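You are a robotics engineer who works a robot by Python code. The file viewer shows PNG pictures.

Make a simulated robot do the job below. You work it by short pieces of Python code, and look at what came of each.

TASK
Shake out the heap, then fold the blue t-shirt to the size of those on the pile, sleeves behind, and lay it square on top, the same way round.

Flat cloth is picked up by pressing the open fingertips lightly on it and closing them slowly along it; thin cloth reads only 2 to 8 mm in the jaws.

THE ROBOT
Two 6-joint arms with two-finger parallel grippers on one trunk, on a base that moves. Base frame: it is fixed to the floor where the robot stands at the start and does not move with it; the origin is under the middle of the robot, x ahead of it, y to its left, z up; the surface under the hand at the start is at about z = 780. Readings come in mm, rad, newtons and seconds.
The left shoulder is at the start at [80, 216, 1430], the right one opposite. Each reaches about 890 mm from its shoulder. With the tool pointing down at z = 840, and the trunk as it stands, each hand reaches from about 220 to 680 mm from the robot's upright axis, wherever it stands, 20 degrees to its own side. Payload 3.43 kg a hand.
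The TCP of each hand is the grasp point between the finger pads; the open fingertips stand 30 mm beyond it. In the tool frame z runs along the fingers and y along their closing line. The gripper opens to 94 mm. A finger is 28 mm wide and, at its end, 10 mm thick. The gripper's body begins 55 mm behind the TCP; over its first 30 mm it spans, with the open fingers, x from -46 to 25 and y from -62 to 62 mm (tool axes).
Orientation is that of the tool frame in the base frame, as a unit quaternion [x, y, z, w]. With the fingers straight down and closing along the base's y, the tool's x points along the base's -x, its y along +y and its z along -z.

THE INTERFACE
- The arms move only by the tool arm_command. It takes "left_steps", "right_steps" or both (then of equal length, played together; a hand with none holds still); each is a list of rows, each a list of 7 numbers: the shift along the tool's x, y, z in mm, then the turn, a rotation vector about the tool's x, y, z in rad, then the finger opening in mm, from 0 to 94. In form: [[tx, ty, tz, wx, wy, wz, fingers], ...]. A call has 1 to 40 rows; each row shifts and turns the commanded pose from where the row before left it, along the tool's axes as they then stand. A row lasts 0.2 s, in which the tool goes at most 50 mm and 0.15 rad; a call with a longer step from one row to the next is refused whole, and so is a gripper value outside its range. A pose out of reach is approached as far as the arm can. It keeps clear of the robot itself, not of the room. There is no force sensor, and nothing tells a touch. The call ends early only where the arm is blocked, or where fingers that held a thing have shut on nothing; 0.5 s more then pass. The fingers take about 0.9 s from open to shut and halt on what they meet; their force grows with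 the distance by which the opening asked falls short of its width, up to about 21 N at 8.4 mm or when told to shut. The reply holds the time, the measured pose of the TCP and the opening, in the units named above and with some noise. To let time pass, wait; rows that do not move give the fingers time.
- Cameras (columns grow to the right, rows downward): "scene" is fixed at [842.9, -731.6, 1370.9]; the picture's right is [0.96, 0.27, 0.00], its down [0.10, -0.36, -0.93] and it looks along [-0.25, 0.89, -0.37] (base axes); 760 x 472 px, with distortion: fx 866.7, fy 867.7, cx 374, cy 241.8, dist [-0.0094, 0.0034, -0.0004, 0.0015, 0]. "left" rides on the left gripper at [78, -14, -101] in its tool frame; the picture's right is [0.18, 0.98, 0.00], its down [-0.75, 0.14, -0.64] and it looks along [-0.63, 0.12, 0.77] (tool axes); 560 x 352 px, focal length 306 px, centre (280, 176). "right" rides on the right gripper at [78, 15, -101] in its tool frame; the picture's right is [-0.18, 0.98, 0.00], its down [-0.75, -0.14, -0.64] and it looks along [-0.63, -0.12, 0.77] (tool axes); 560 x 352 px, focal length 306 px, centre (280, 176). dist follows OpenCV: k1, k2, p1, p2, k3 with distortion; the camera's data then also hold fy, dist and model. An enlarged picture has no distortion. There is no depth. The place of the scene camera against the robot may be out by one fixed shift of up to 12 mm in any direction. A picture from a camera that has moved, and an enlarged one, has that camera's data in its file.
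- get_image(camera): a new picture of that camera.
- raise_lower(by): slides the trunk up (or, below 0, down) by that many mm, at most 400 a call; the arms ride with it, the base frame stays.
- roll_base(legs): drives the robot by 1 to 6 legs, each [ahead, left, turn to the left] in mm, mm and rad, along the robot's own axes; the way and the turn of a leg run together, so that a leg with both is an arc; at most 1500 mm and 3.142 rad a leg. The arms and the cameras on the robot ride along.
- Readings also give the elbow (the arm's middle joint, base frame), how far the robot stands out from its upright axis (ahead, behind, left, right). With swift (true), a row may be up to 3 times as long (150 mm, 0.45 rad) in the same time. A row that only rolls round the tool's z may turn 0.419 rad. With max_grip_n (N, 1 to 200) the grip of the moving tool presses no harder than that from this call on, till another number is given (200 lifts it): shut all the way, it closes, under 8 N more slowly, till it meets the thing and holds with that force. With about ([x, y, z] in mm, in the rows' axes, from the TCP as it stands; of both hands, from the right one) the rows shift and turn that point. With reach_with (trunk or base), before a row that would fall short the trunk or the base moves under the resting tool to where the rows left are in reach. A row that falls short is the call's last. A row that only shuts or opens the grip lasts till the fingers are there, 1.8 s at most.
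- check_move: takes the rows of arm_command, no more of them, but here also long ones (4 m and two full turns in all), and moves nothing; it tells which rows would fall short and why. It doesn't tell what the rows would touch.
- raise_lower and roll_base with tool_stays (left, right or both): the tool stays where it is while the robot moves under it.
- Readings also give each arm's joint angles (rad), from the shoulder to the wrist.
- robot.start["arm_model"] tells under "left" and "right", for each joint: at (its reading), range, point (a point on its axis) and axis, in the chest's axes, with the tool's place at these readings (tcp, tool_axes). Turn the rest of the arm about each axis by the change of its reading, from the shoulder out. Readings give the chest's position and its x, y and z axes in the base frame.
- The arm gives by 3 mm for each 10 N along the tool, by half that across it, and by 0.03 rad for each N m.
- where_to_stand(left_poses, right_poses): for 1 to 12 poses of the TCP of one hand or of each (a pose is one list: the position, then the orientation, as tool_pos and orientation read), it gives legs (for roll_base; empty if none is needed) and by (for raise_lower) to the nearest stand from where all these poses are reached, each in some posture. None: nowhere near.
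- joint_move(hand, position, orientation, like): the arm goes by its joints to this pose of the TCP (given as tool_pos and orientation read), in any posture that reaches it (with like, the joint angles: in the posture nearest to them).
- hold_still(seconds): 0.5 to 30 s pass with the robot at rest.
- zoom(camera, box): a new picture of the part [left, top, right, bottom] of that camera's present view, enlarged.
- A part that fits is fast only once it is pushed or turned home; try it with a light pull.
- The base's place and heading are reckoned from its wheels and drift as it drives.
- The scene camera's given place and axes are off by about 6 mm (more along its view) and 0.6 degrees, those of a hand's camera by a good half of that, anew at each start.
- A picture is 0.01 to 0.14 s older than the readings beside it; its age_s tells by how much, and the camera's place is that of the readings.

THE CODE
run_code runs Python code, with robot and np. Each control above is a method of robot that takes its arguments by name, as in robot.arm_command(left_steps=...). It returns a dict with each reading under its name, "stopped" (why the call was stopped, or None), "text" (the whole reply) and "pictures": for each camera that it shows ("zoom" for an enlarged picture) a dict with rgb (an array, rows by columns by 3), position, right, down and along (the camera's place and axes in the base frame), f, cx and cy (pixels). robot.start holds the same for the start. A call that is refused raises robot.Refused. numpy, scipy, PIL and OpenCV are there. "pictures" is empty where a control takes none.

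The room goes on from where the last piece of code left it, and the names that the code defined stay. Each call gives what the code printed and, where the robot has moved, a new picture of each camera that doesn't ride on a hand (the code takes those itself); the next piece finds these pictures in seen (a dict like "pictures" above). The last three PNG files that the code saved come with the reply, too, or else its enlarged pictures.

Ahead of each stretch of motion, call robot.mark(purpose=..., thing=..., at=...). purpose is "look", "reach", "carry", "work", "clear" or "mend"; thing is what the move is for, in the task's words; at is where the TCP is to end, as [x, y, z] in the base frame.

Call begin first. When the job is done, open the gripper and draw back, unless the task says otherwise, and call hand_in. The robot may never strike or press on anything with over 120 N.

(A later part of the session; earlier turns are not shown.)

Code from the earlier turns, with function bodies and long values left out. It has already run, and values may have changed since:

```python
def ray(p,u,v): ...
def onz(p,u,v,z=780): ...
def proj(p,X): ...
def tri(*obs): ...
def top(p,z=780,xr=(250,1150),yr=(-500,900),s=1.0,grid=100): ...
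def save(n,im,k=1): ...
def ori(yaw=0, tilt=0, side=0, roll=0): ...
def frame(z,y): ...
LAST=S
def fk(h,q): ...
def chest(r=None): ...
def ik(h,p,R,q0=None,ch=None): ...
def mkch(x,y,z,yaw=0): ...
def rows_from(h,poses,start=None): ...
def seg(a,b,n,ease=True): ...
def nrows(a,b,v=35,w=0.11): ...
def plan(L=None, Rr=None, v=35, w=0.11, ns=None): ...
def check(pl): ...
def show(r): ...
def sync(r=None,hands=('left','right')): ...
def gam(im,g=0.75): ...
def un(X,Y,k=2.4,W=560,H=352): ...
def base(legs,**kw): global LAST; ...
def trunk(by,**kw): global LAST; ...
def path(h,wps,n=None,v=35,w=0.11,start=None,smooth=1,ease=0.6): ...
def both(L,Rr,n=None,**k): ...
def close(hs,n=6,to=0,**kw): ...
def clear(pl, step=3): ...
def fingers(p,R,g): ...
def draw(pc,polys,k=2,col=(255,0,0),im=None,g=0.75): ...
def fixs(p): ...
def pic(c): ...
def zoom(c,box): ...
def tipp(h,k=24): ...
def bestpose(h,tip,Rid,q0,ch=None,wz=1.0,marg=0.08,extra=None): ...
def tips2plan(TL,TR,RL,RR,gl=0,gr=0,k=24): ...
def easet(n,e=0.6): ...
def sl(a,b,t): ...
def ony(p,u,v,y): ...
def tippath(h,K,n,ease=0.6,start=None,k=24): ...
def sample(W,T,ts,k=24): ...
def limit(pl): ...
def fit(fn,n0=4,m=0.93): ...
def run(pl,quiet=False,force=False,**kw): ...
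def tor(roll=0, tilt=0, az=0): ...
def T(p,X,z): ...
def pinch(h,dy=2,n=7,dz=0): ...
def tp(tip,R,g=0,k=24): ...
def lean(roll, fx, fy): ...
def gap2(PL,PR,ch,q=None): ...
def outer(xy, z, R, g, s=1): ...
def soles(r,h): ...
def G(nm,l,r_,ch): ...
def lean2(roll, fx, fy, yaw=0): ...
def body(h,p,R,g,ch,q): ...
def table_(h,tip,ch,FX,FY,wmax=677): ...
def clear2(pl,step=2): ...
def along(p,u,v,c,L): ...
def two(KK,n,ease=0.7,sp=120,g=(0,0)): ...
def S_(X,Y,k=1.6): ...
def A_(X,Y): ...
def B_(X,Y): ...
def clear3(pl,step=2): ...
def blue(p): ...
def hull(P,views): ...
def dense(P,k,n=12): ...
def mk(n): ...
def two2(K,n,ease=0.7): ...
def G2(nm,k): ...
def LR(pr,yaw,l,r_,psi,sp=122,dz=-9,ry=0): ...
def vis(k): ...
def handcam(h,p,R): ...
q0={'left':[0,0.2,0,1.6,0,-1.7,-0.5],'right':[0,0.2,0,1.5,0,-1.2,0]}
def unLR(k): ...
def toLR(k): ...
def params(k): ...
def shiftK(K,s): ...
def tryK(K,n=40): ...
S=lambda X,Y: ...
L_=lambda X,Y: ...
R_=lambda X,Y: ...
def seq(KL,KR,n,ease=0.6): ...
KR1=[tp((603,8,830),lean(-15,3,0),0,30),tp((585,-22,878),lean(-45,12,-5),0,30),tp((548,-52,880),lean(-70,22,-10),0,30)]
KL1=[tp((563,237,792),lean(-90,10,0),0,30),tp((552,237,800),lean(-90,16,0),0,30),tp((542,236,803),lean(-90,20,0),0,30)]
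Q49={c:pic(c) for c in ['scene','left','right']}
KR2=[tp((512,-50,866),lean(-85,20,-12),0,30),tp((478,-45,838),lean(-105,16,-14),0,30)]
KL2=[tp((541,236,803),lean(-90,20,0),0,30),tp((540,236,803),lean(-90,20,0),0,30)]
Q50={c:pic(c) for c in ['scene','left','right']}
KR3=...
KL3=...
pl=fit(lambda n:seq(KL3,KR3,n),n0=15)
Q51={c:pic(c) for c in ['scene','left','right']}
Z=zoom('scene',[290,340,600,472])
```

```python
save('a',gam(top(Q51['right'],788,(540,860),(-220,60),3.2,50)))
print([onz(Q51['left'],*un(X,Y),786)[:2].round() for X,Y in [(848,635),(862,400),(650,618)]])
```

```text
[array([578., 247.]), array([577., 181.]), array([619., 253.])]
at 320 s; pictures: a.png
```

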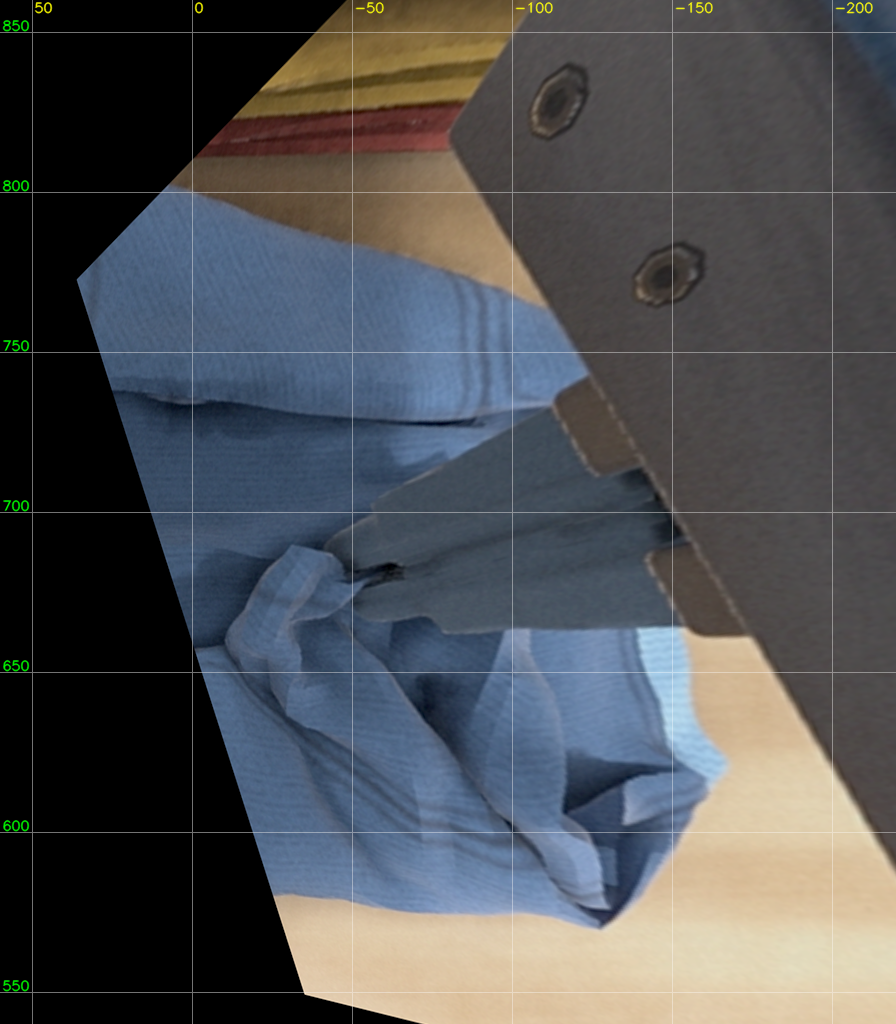

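```python
RRe=lean(-66,0,0);RLe=lean(-90,0,0)
a=path('right',[tp((699,-60,797),RRe,0,30)],n=3,ease=0);b=path('left',[tp((620,236,789),RLe,0,30)],n=3,ease=0)
a+=path('right',[tp((705,-58,798),RRe,26,30)],n=4,start=a[-1],ease=0);b+=path('left',[tp((627,236,791),RLe,26,30)],n=4,start=b[-1],ease=0)
RLf=lean(-90,-2.5,0);gL=outer((828,226),778.0,RLf,36,1)
a+=path('right',[tp((708,-56,840),RRe,30,30),(np.array([640,10,925.]),lean(-5,4,0),34)],n=11,start=a[-1]);b+=path('left',[tp((635,236,828),RLe,30,30),(np.array([760,230,868.]),None,36),(gL[0]+[0,0,42],RLf,36)],n=11,start=b[-1])
pl={'left':b,'right':a};print(limit(pl));clear2(pl,3)
robot.mark(purpose='reach',thing='blue t-shirt',at=[float(v) for v in gL[0]])
r=run(pl)
Q52={c:pic(c) for c in ['scene','left','right']}
save('a',gam(Q52['right']['rgb'][::-1,::-1]),2.4)
save('b',gam(Q52['left']['rgb'][::-1,::-1]),2.4)
save('c',gam(top(Q52['right'],788,(520,880),(-220,280),2.4,50)))
```

```text
0.9733733007785987
gaps [137. 145. 143. 132. 146. 150. 154.] xmax 880 ymin -108 err 3.2 0.0 wdL 684
t 324.5 stopped: None
left [809.9, 227.9, 851.6] err [-1.4  1.9  0.6] 0.007 grip 35.5 q [-0.241, 0.979, 0.0, 0.281, 0.01, -1.295, -1.326]
right [640.0, 11.6, 925.1] err [0.  1.6 0.1] 0.003 grip 33.5 q [-0.166, 0.209, 0.0, 1.848, -0.012, -1.988, 0.241]
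base [143.1, 160.1, -0.008] chest [142.3, 162.5, 1360.3]
at 325 s; pictures: scene, a.png, b.png, c.png
```

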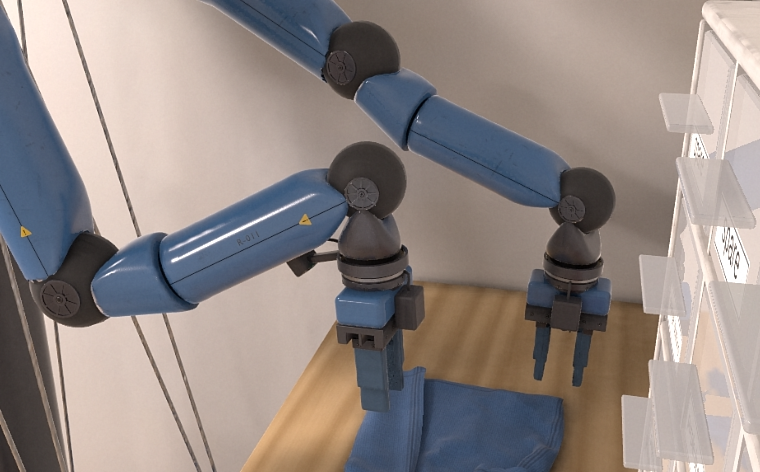

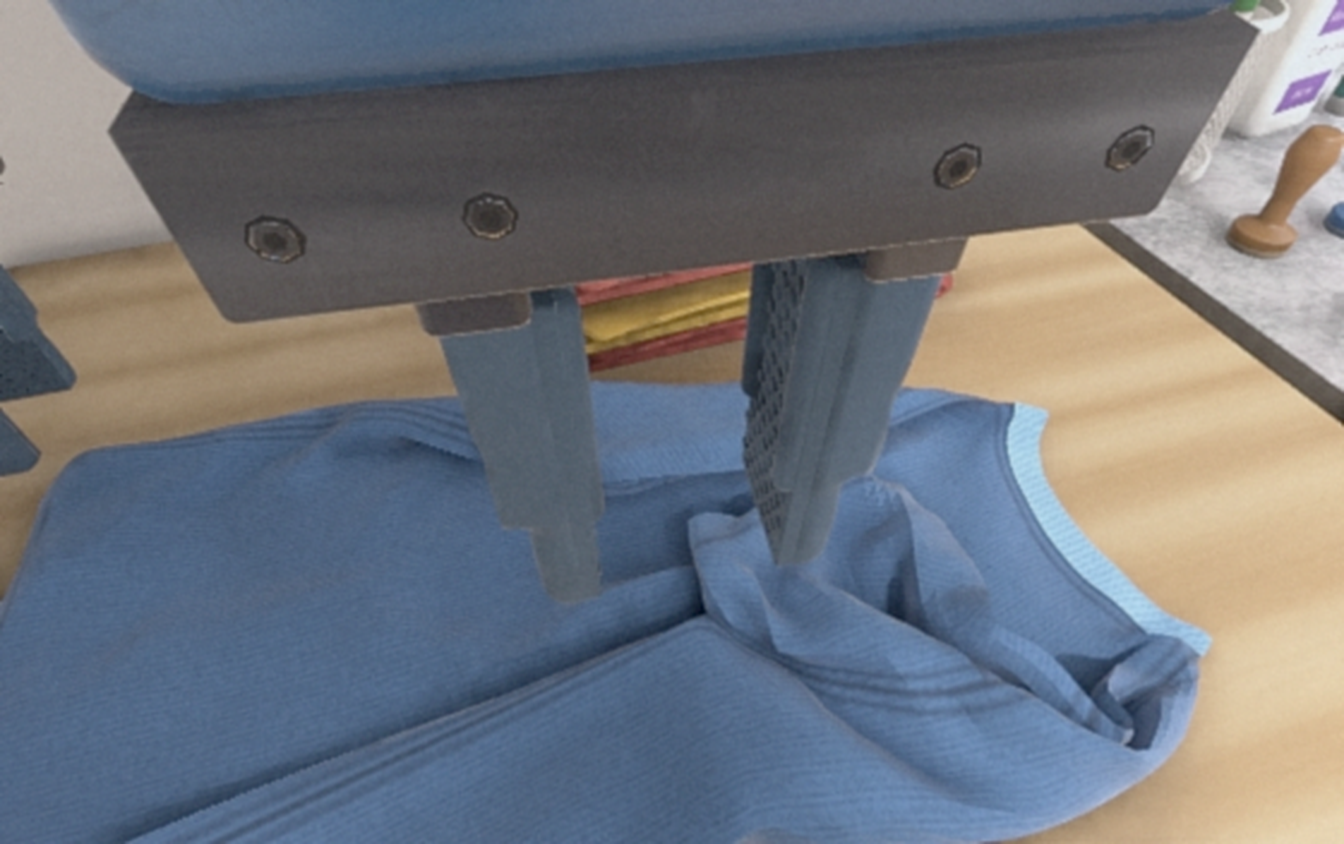

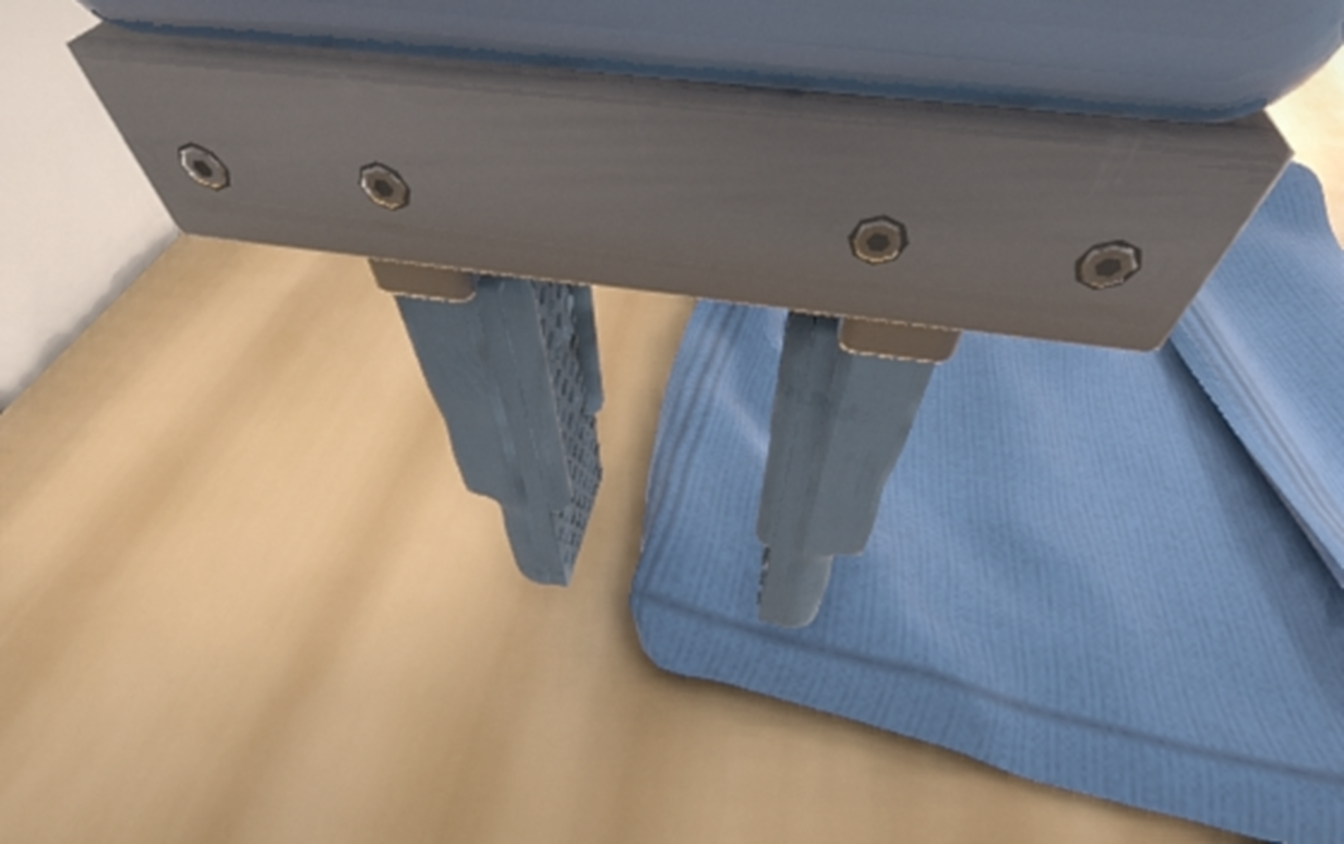

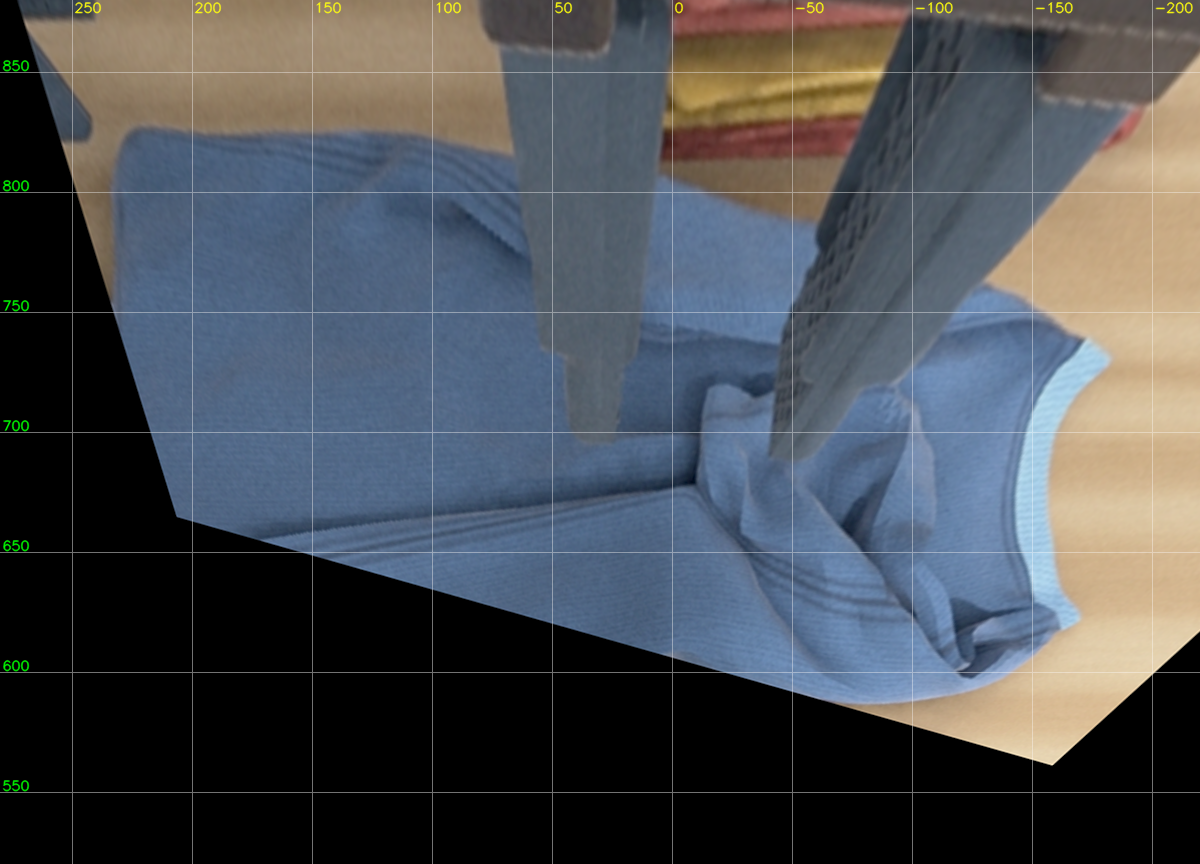

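```python
print([onz(Q52['left'],*un(X,Y),z)[:2].round() for z in (783,792) for X,Y in [(631,598),(660,668),(648,480),(850,722)]])
robot.mark(purpose='reach',thing='blue t-shirt',at=[float(v) for v in gL[0]])
r=base([[62,0,0]],tool_stays='left')
Q53={c:pic(c) for c in ['scene','left','right']}
save('a',gam(Q53['right']['rgb'][::-1,::-1]),2.4)
save('b',gam(Q53['left']['rgb'][::-1,::-1]),2.4)
save('c',gam(top(Q53['right'],788,(520,880),(-220,280),2.4,50)))
```

```text
[array([817., 225.]), array([807., 242.]), array([820., 189.]), array([762., 245.]), array([816., 230.]), array([806., 245.]), array([819., 195.]), array([764., 248.])]
t 326.3 stopped: None
left [812.0, 229.5, 850.5] err [0. 0. 0.] 0.0 grip 35.5 q [-0.269, 0.592, 0.0, 1.019, 0.01, -1.646, -1.295]
right [705.7, 12.6, 924.5] err [0. 0. 0.] 0.0 grip 33.5 q [-0.166, 0.211, 0.0, 1.848, -0.012, -1.986, 0.243]
base [204.1, 163.9, 0.001] chest [207.8, 162.5, 1360.3]
[660.0, 400.0, 340.0, 350.0]
at 326 s; pictures: scene, a.png, b.png, c.png
```

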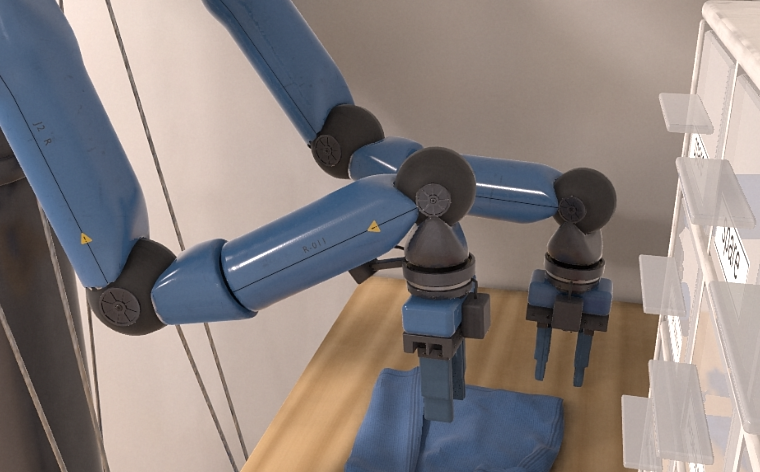

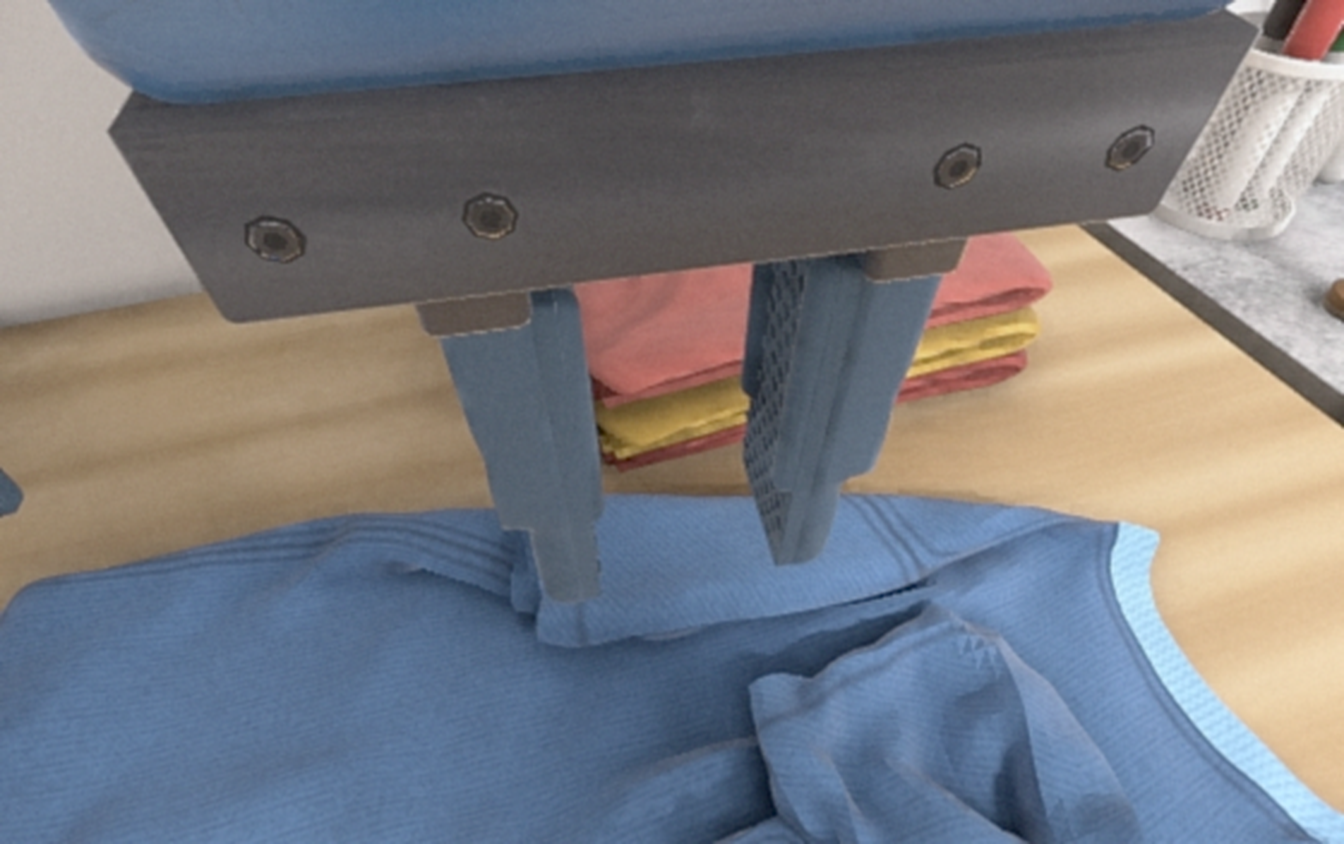

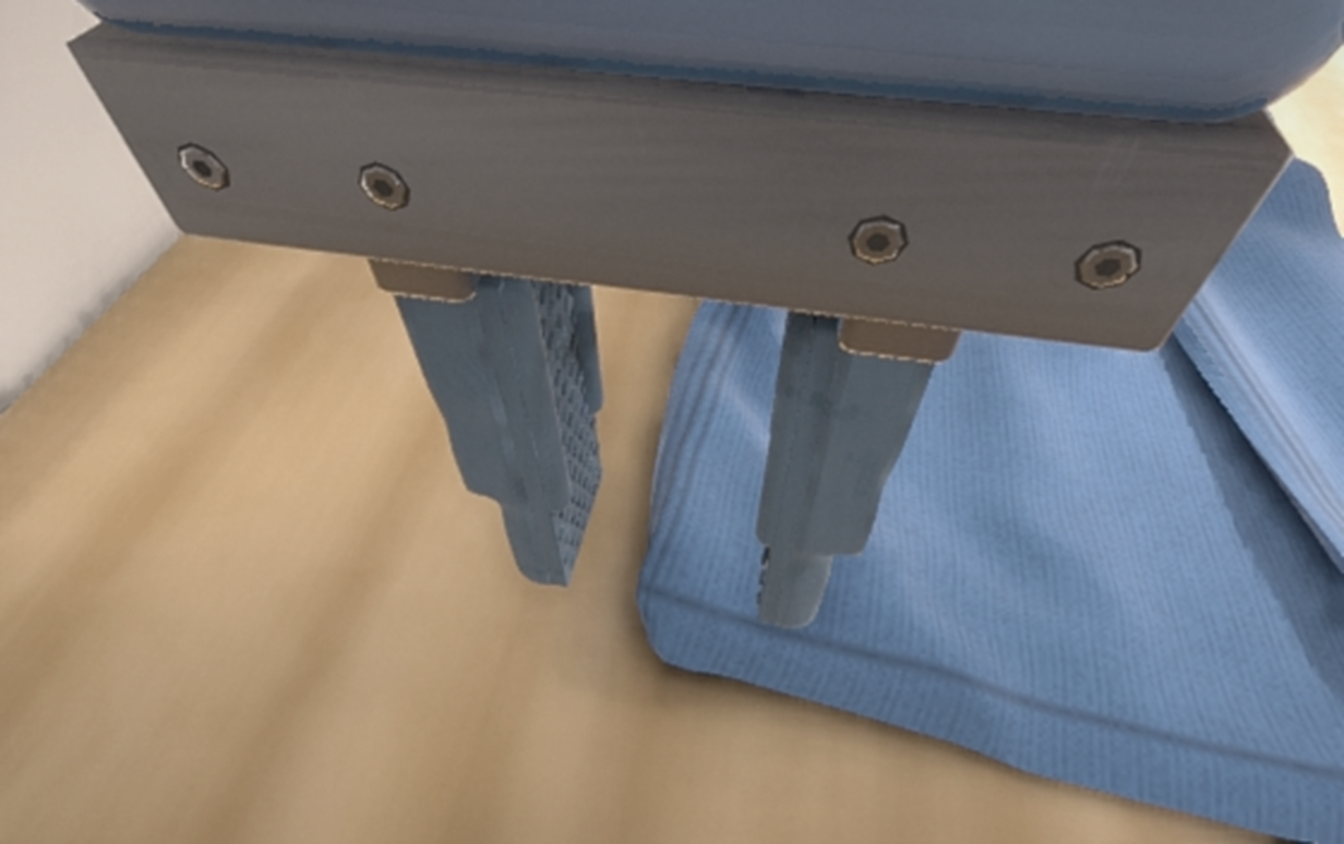

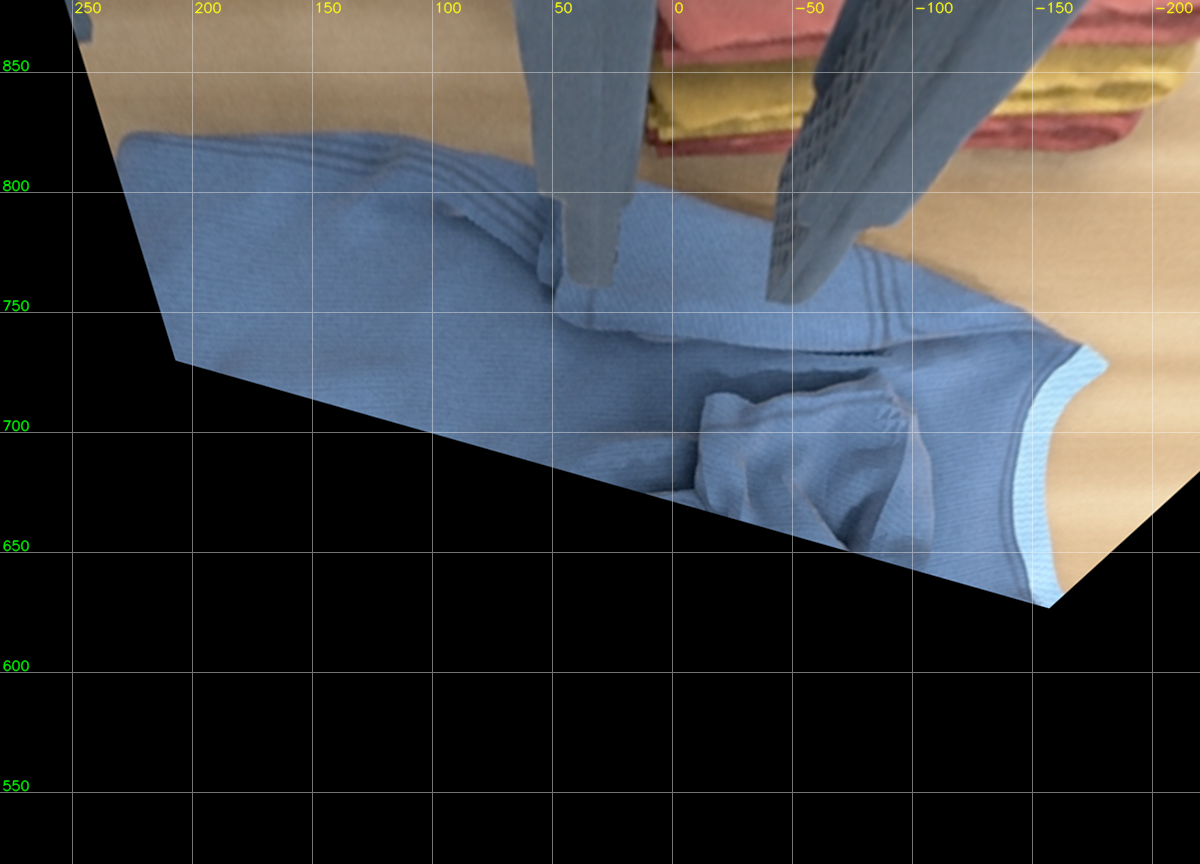

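```python
Zs=zoom('scene',[450,410,570,472]);save('a',gam(Zs['rgb']),1.6)
Zr=zoom('right',[290,60,400,150]);save('b',gam(Zr['rgb'][::-1,::-1]),2.4)
Z=zoom('scene',[290,340,600,472]);save('c',gam(top(Z,786,(480,900),(-20,340),2.6,50)))
```

```text
at 326 s; pictures: a.png, b.png, c.png
```

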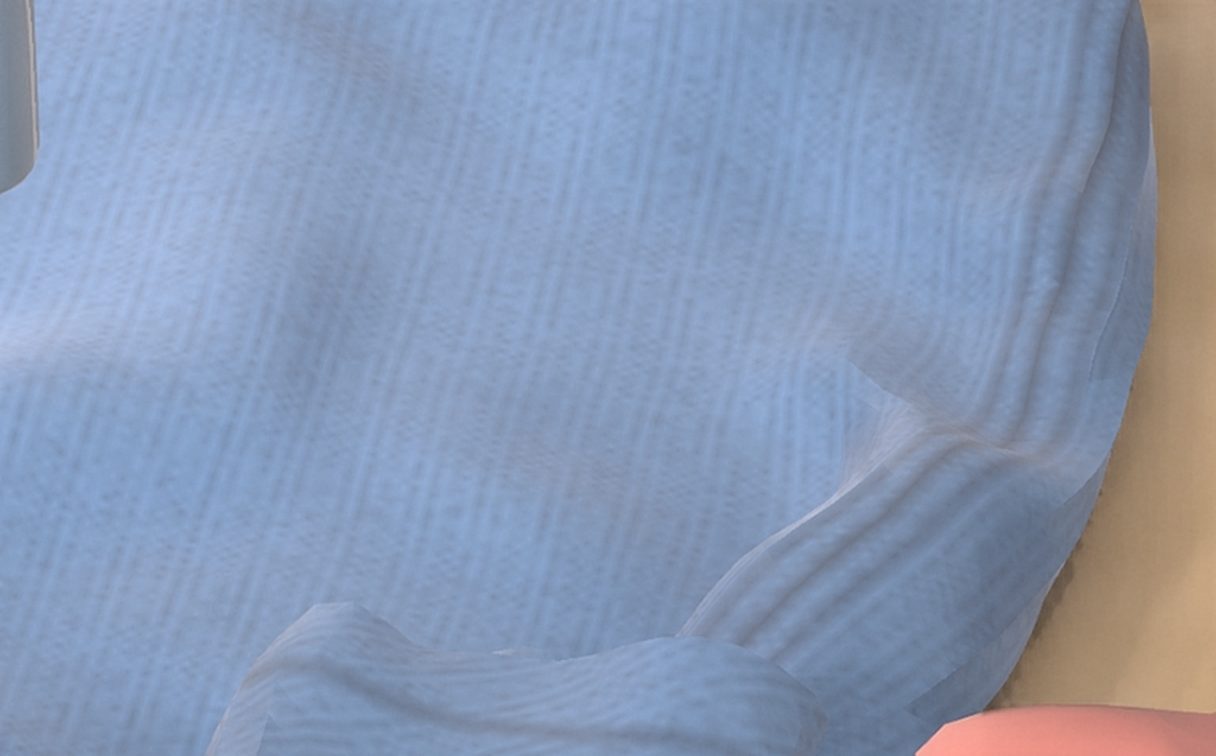

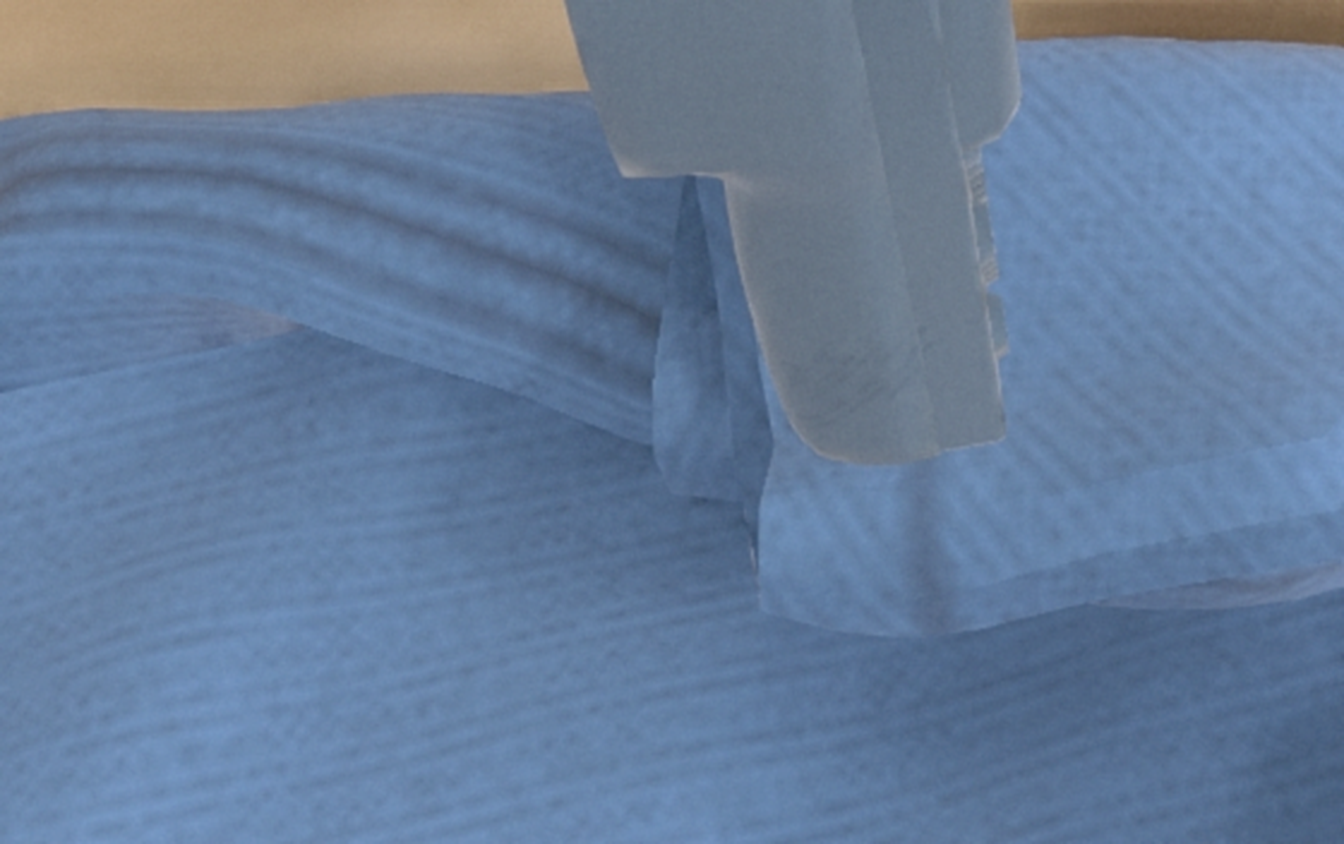

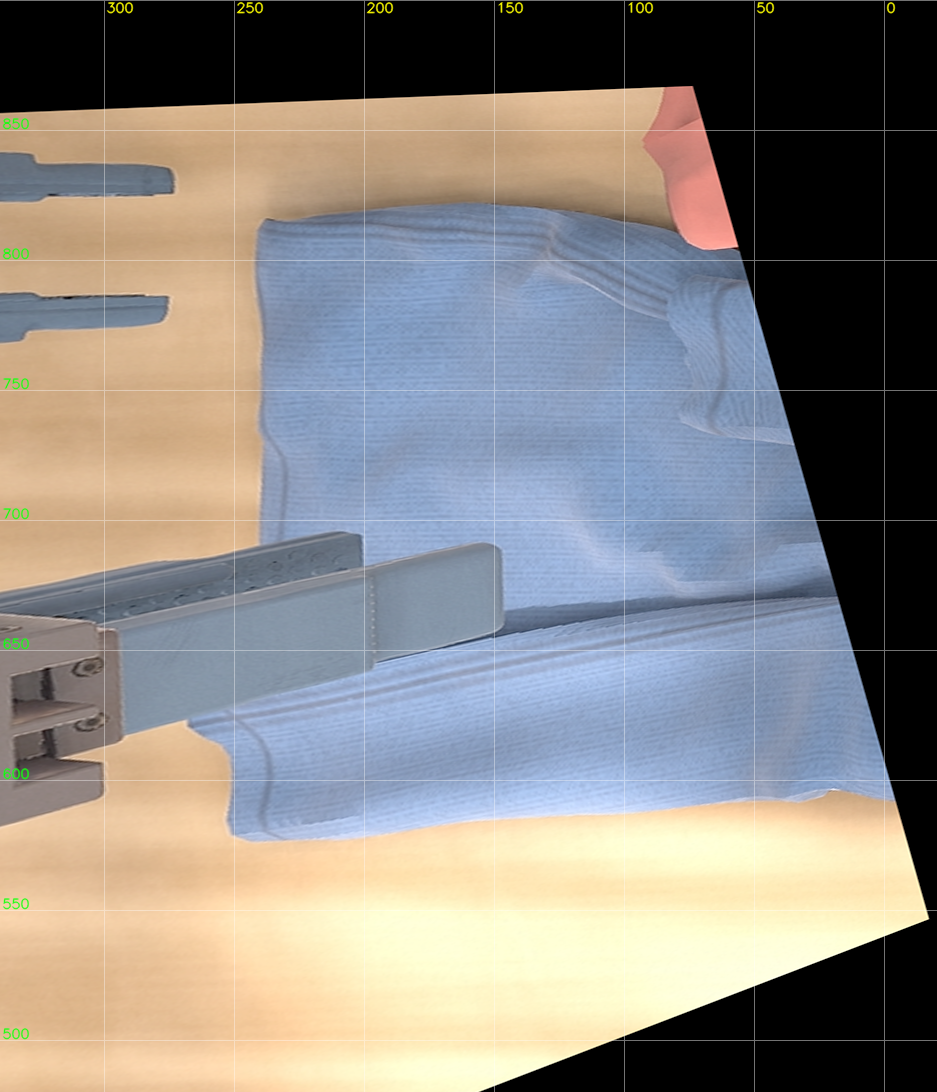

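```python
print([onz(Q53['left'],*un(X,Y),z)[:2].round() for z in (783,792) for X,Y in [(637,592),(664,664),(652,480),(850,716)]])
gL=outer((827,227),777.8,RLf,36,1)
robot.mark(purpose='reach',thing='blue t-shirt',at=[float(v) for v in gL[0]])
r=run({'left':path('left',[gL],n=5)});soles(r,'left')
r=run({'left':pinch('left',dy=-14,n=7)});soles(r,'left')
Q54={c:pic(c) for c in ['left']}
save('b',gam(Q54['left']['rgb'][::-1,::-1]),2.4)
```

```text
[array([818., 226.]), array([808., 243.]), array([821., 191.]), array([764., 246.]), array([817., 230.]), array([807., 246.]), array([820., 198.]), array([766., 249.])]
t 327.7 stopped: None
left [809.3, 226.9, 811.8] err [-1.  -0.1  3. ] 0.005 grip 35.5 q [-0.274, 0.618, 0.0, 0.848, 0.01, -1.503, -1.292]
right [703.9, 12.8, 925.4] err [-1.8  0.2  0.9] 0.004 grip 33.5 q [-0.166, 0.209, 0.0, 1.848, -0.012, -1.986, 0.243]
base [203.8, 164.0, 0.001] chest [205.3, 162.6, 1360.5]
left +y sole [829.8 227.  781. ] -y sole [786.4 226.8 782.7]
t 329.7 stopped: None
left [796.3, 226.7, 812.0] err [-0.  -0.3  2.6] 0.012 grip 5.2 q [-0.279, 0.559, 0.0, 0.953, 0.016, -1.545, -1.286]
right [704.3, 12.5, 925.1] err [-1.4 -0.1  0.6] 0.002 grip 33.5 q [-0.166, 0.209, 0.0, 1.848, -0.012, -1.986, 0.243]
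base [203.8, 164.0, 0.001] chest [205.8, 162.4, 1360.3]
left +y sole [801.9 226.5 781.8] -y sole [788.7 226.5 782.2]
at 330 s; pictures: scene, b.png
```

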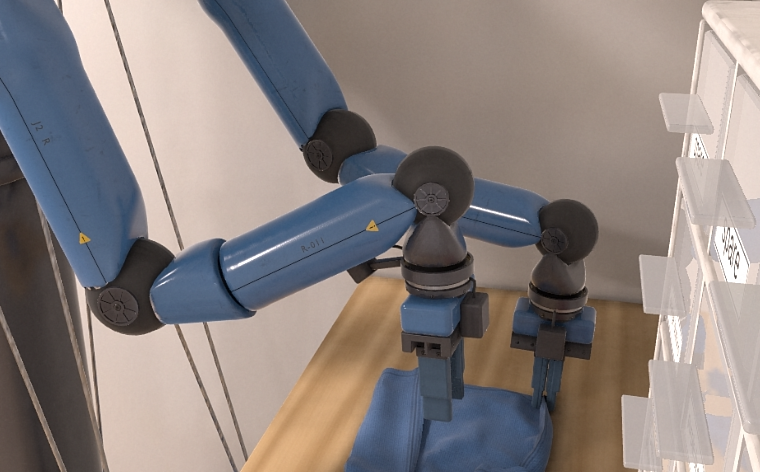

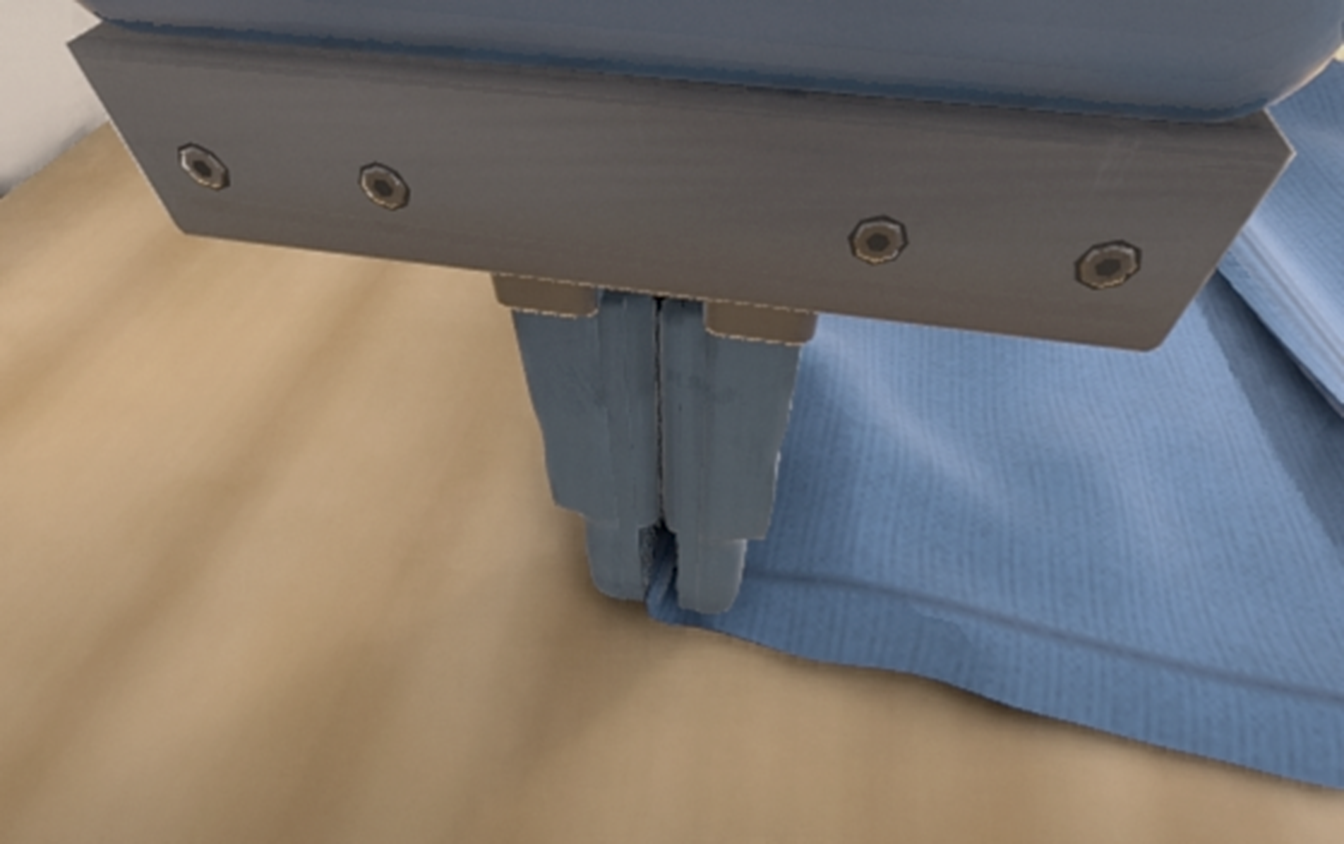

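```python
KL4=[tp((790,228,805),lean(-90,-3,0),0,30),tp((770,230,823),lean(-90,2,0),0,30),tp((745,231,820),lean(-90,8,0),0,30),tp((728,232,806),lean(-90,10,0),0,30),tp((723,232,794),lean(-90,6,0),0,30)]
pl={'left':path('left',KL4,n=11)};print(limit(pl))
robot.mark(purpose='work',thing='blue t-shirt',at=[float(v) for v in KL4[-1][0]])
r=run(pl)
Q55={c:pic(c) for c in ['scene','left','right']}
save('a',gam(Q55['right']['rgb'][::-1,::-1]),2.4)
save('b',gam(Q55['left']['rgb'][::-1,::-1]),2.4)
Z=zoom('scene',[290,340,600,472]);save('c',gam(top(Z,786,(480,900),(-20,340),2.6,50)))
```

```text
0.34058176216963965
t 332.1 stopped: None
left [718.9, 231.6, 824.3] err [-1.  -0.4  0.5] 0.004 grip 3.1 q [-0.339, 0.222, 0.0, 1.506, -0.035, -1.627, -1.23]
right [704.5, 12.6, 925.0] err [-1.2  0.   0.5] 0.002 grip 33.5 q [-0.166, 0.209, 0.0, 1.848, -0.012, -1.986, 0.243]
base [203.8, 163.9, 0.001] chest [206.3, 162.5, 1360.3]
at 332 s; pictures: scene, a.png, b.png, c.png
```

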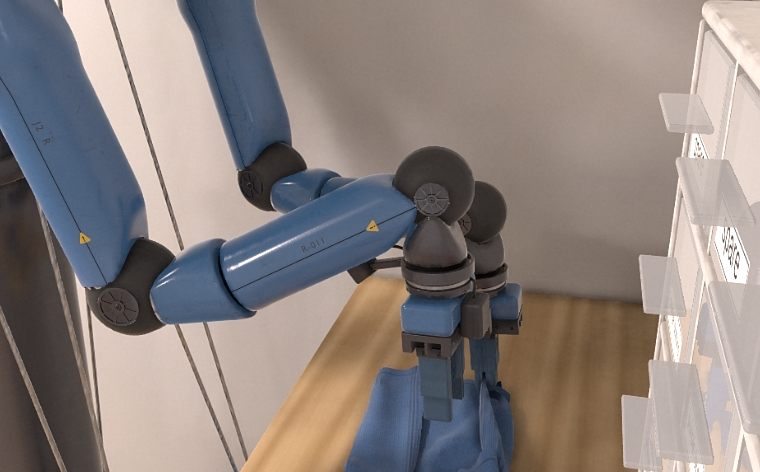

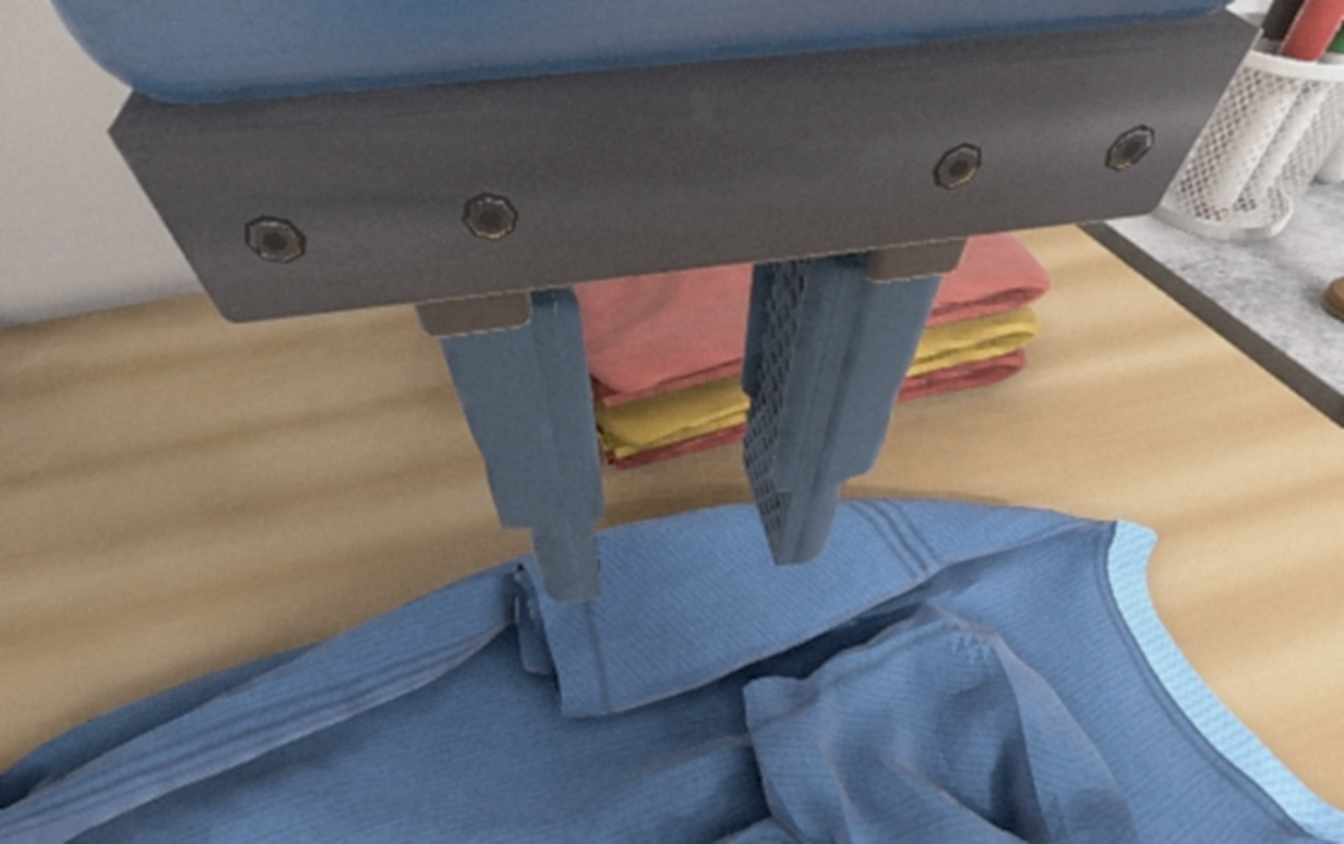

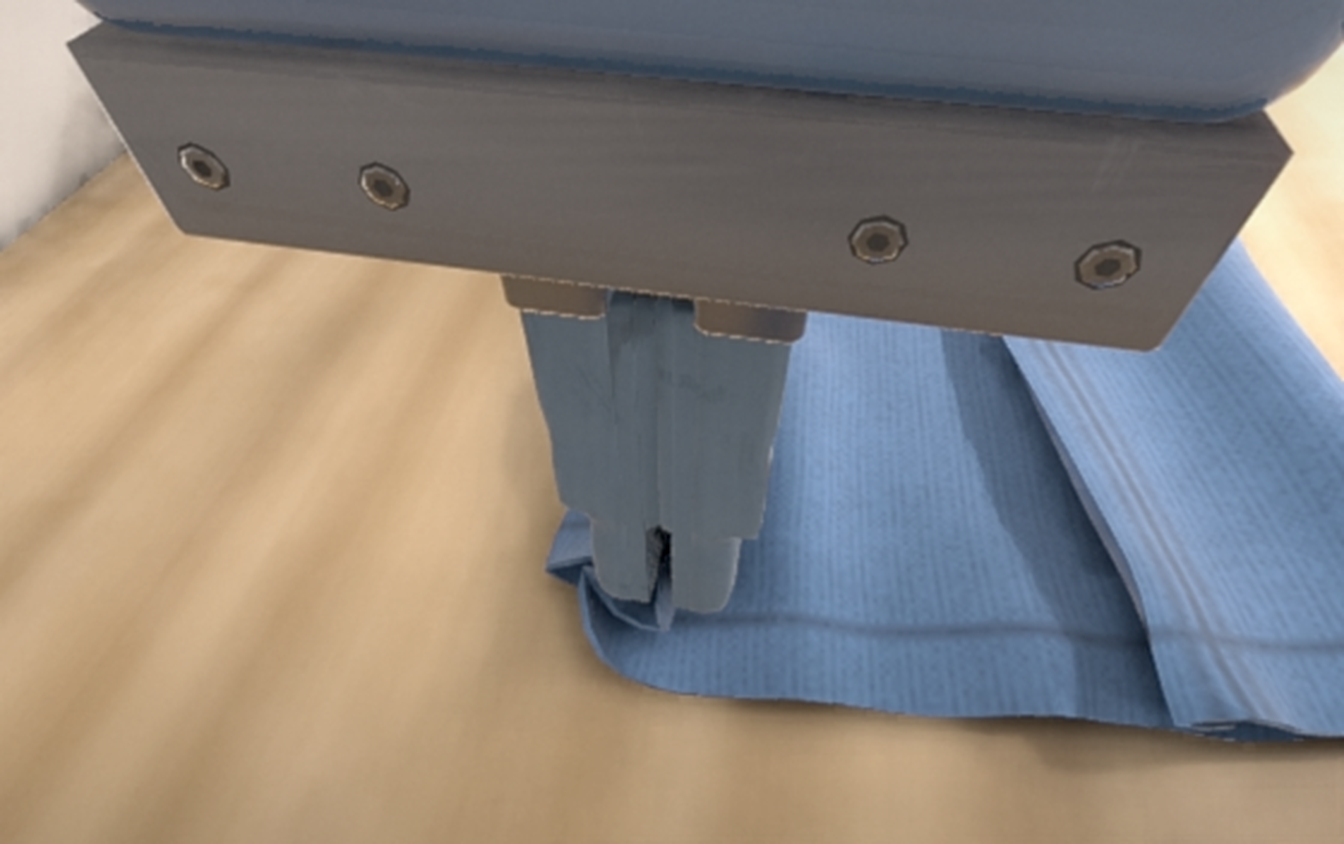

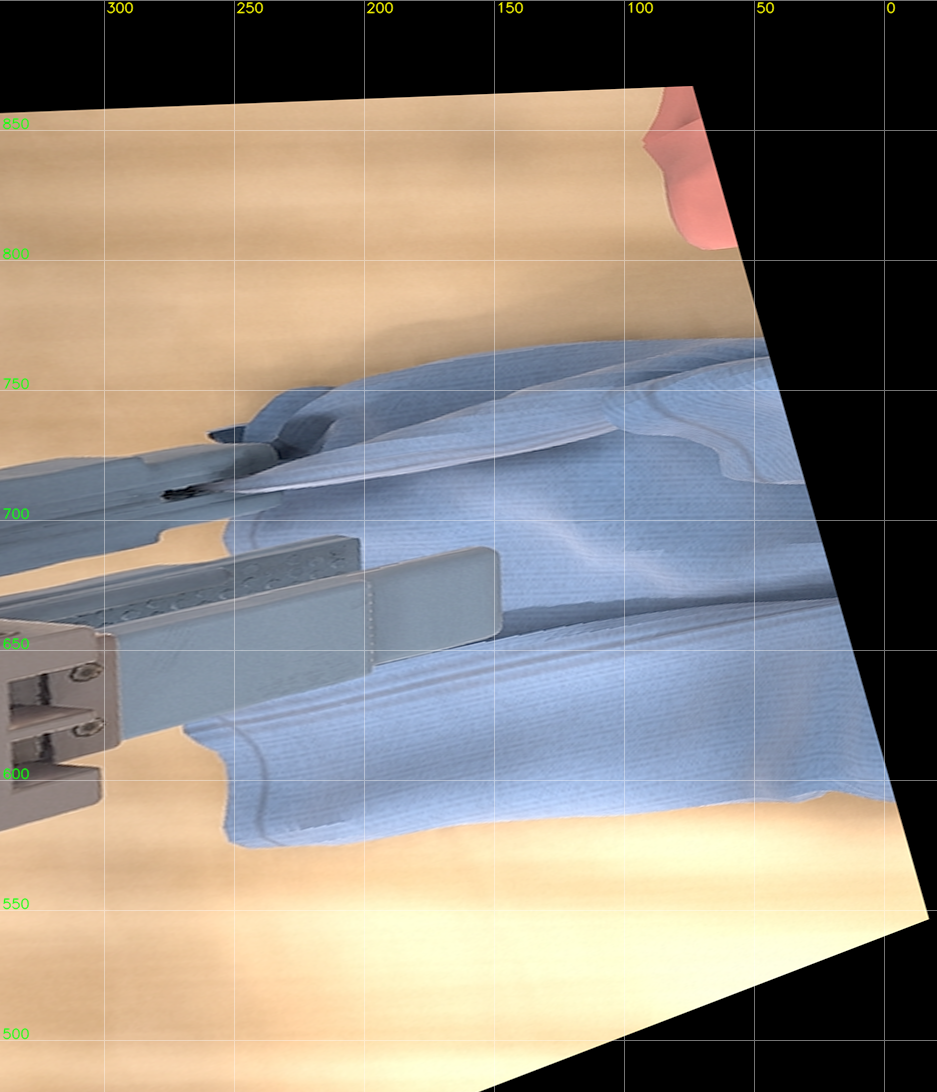

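```python
RLe=lean(-90,0,0)
b=path('left',[tp((724,234,787),RLe,0,30)],n=3,ease=0)
b+=path('left',[tp((717,234,789),RLe,24,30)],n=4,start=b[-1],ease=0)
RLh=lean(-178,0,-3)
b+=path('left',[tp((714,234,825),lean(-100,0,0),26,30),tp((728,243,838),RLh,36,30)],n=8,start=b[-1],ease=0.3)
a=path('right',[(np.array([625,70,900.]),lean(0,8,8),34)],n=len(b))
pl={'left':b,'right':a};print(limit(pl),len(b))
q0['left']=np.array(LAST['left_joint angles']);q0['right']=np.array(LAST['right_joint angles'])
clear2(pl,3);check(pl)
```

```text
1.4845126028794002 15
gaps [107. 104.  97.  96. 104. 100.] xmax 839 ymin -102 err 0.0 0.0 wdL 570
15 rows; every row is in reach
at 332 s; pictures: scene
```

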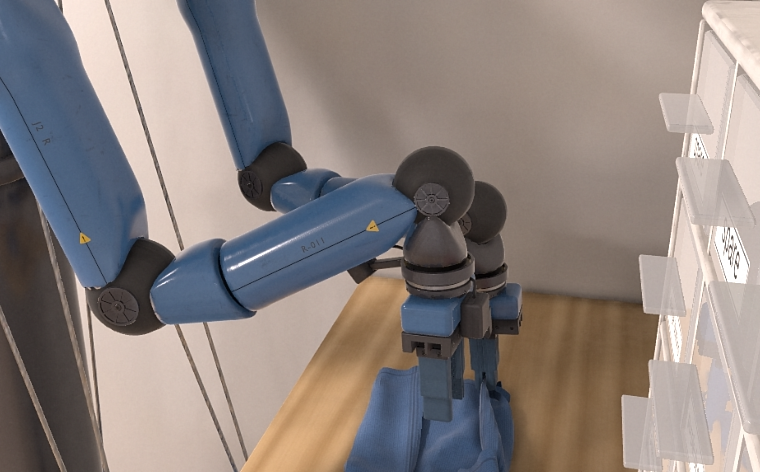

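```python
b=b[:7]
b+=path('left',[tp((714,234,825),lean(-100,0,0),26,30),tp((728,243,838),RLh,36,30)],n=13,start=b[-1],ease=0.2)
a=path('right',[(np.array([610,70,905.]),lean(0,6,8),34)],n=len(b))
pl={'left':b,'right':a};print(limit(pl),len(b))
robot.mark(purpose='reach',thing='blue t-shirt',at=[728,245,810])
r=run(pl)
Q56={c:pic(c) for c in ['scene','left','right']}
save('a',gam(Q56['right']['rgb'][::-1,::-1]),2.4)
save('b',gam(Q56['left']['rgb'][::-1,::-1]),2.4)
Z=zoom('scene',[290,340,600,472]);save('c',gam(top(Z,786,(480,900),(-20,340),2.6,50)))
```

```text
0.8774331213833336 20
t 336.7 stopped: None
left [726.6, 244.3, 868.9] err [-1.4 -0.3  0.9] 0.003 grip 35.1 q [-0.269, 0.293, 0.0, 1.55, 0.051, -1.826, -2.82]
right [609.2, 69.8, 905.6] err [-0.8 -0.2  0.6] 0.003 grip 33.5 q [-0.307, -0.054, 0.0, 2.094, 0.108, -1.899, 0.346]
base [203.8, 164.0, 0.001] chest [206.1, 162.5, 1360.3]
at 337 s; pictures: scene, a.png, b.png, c.png
```

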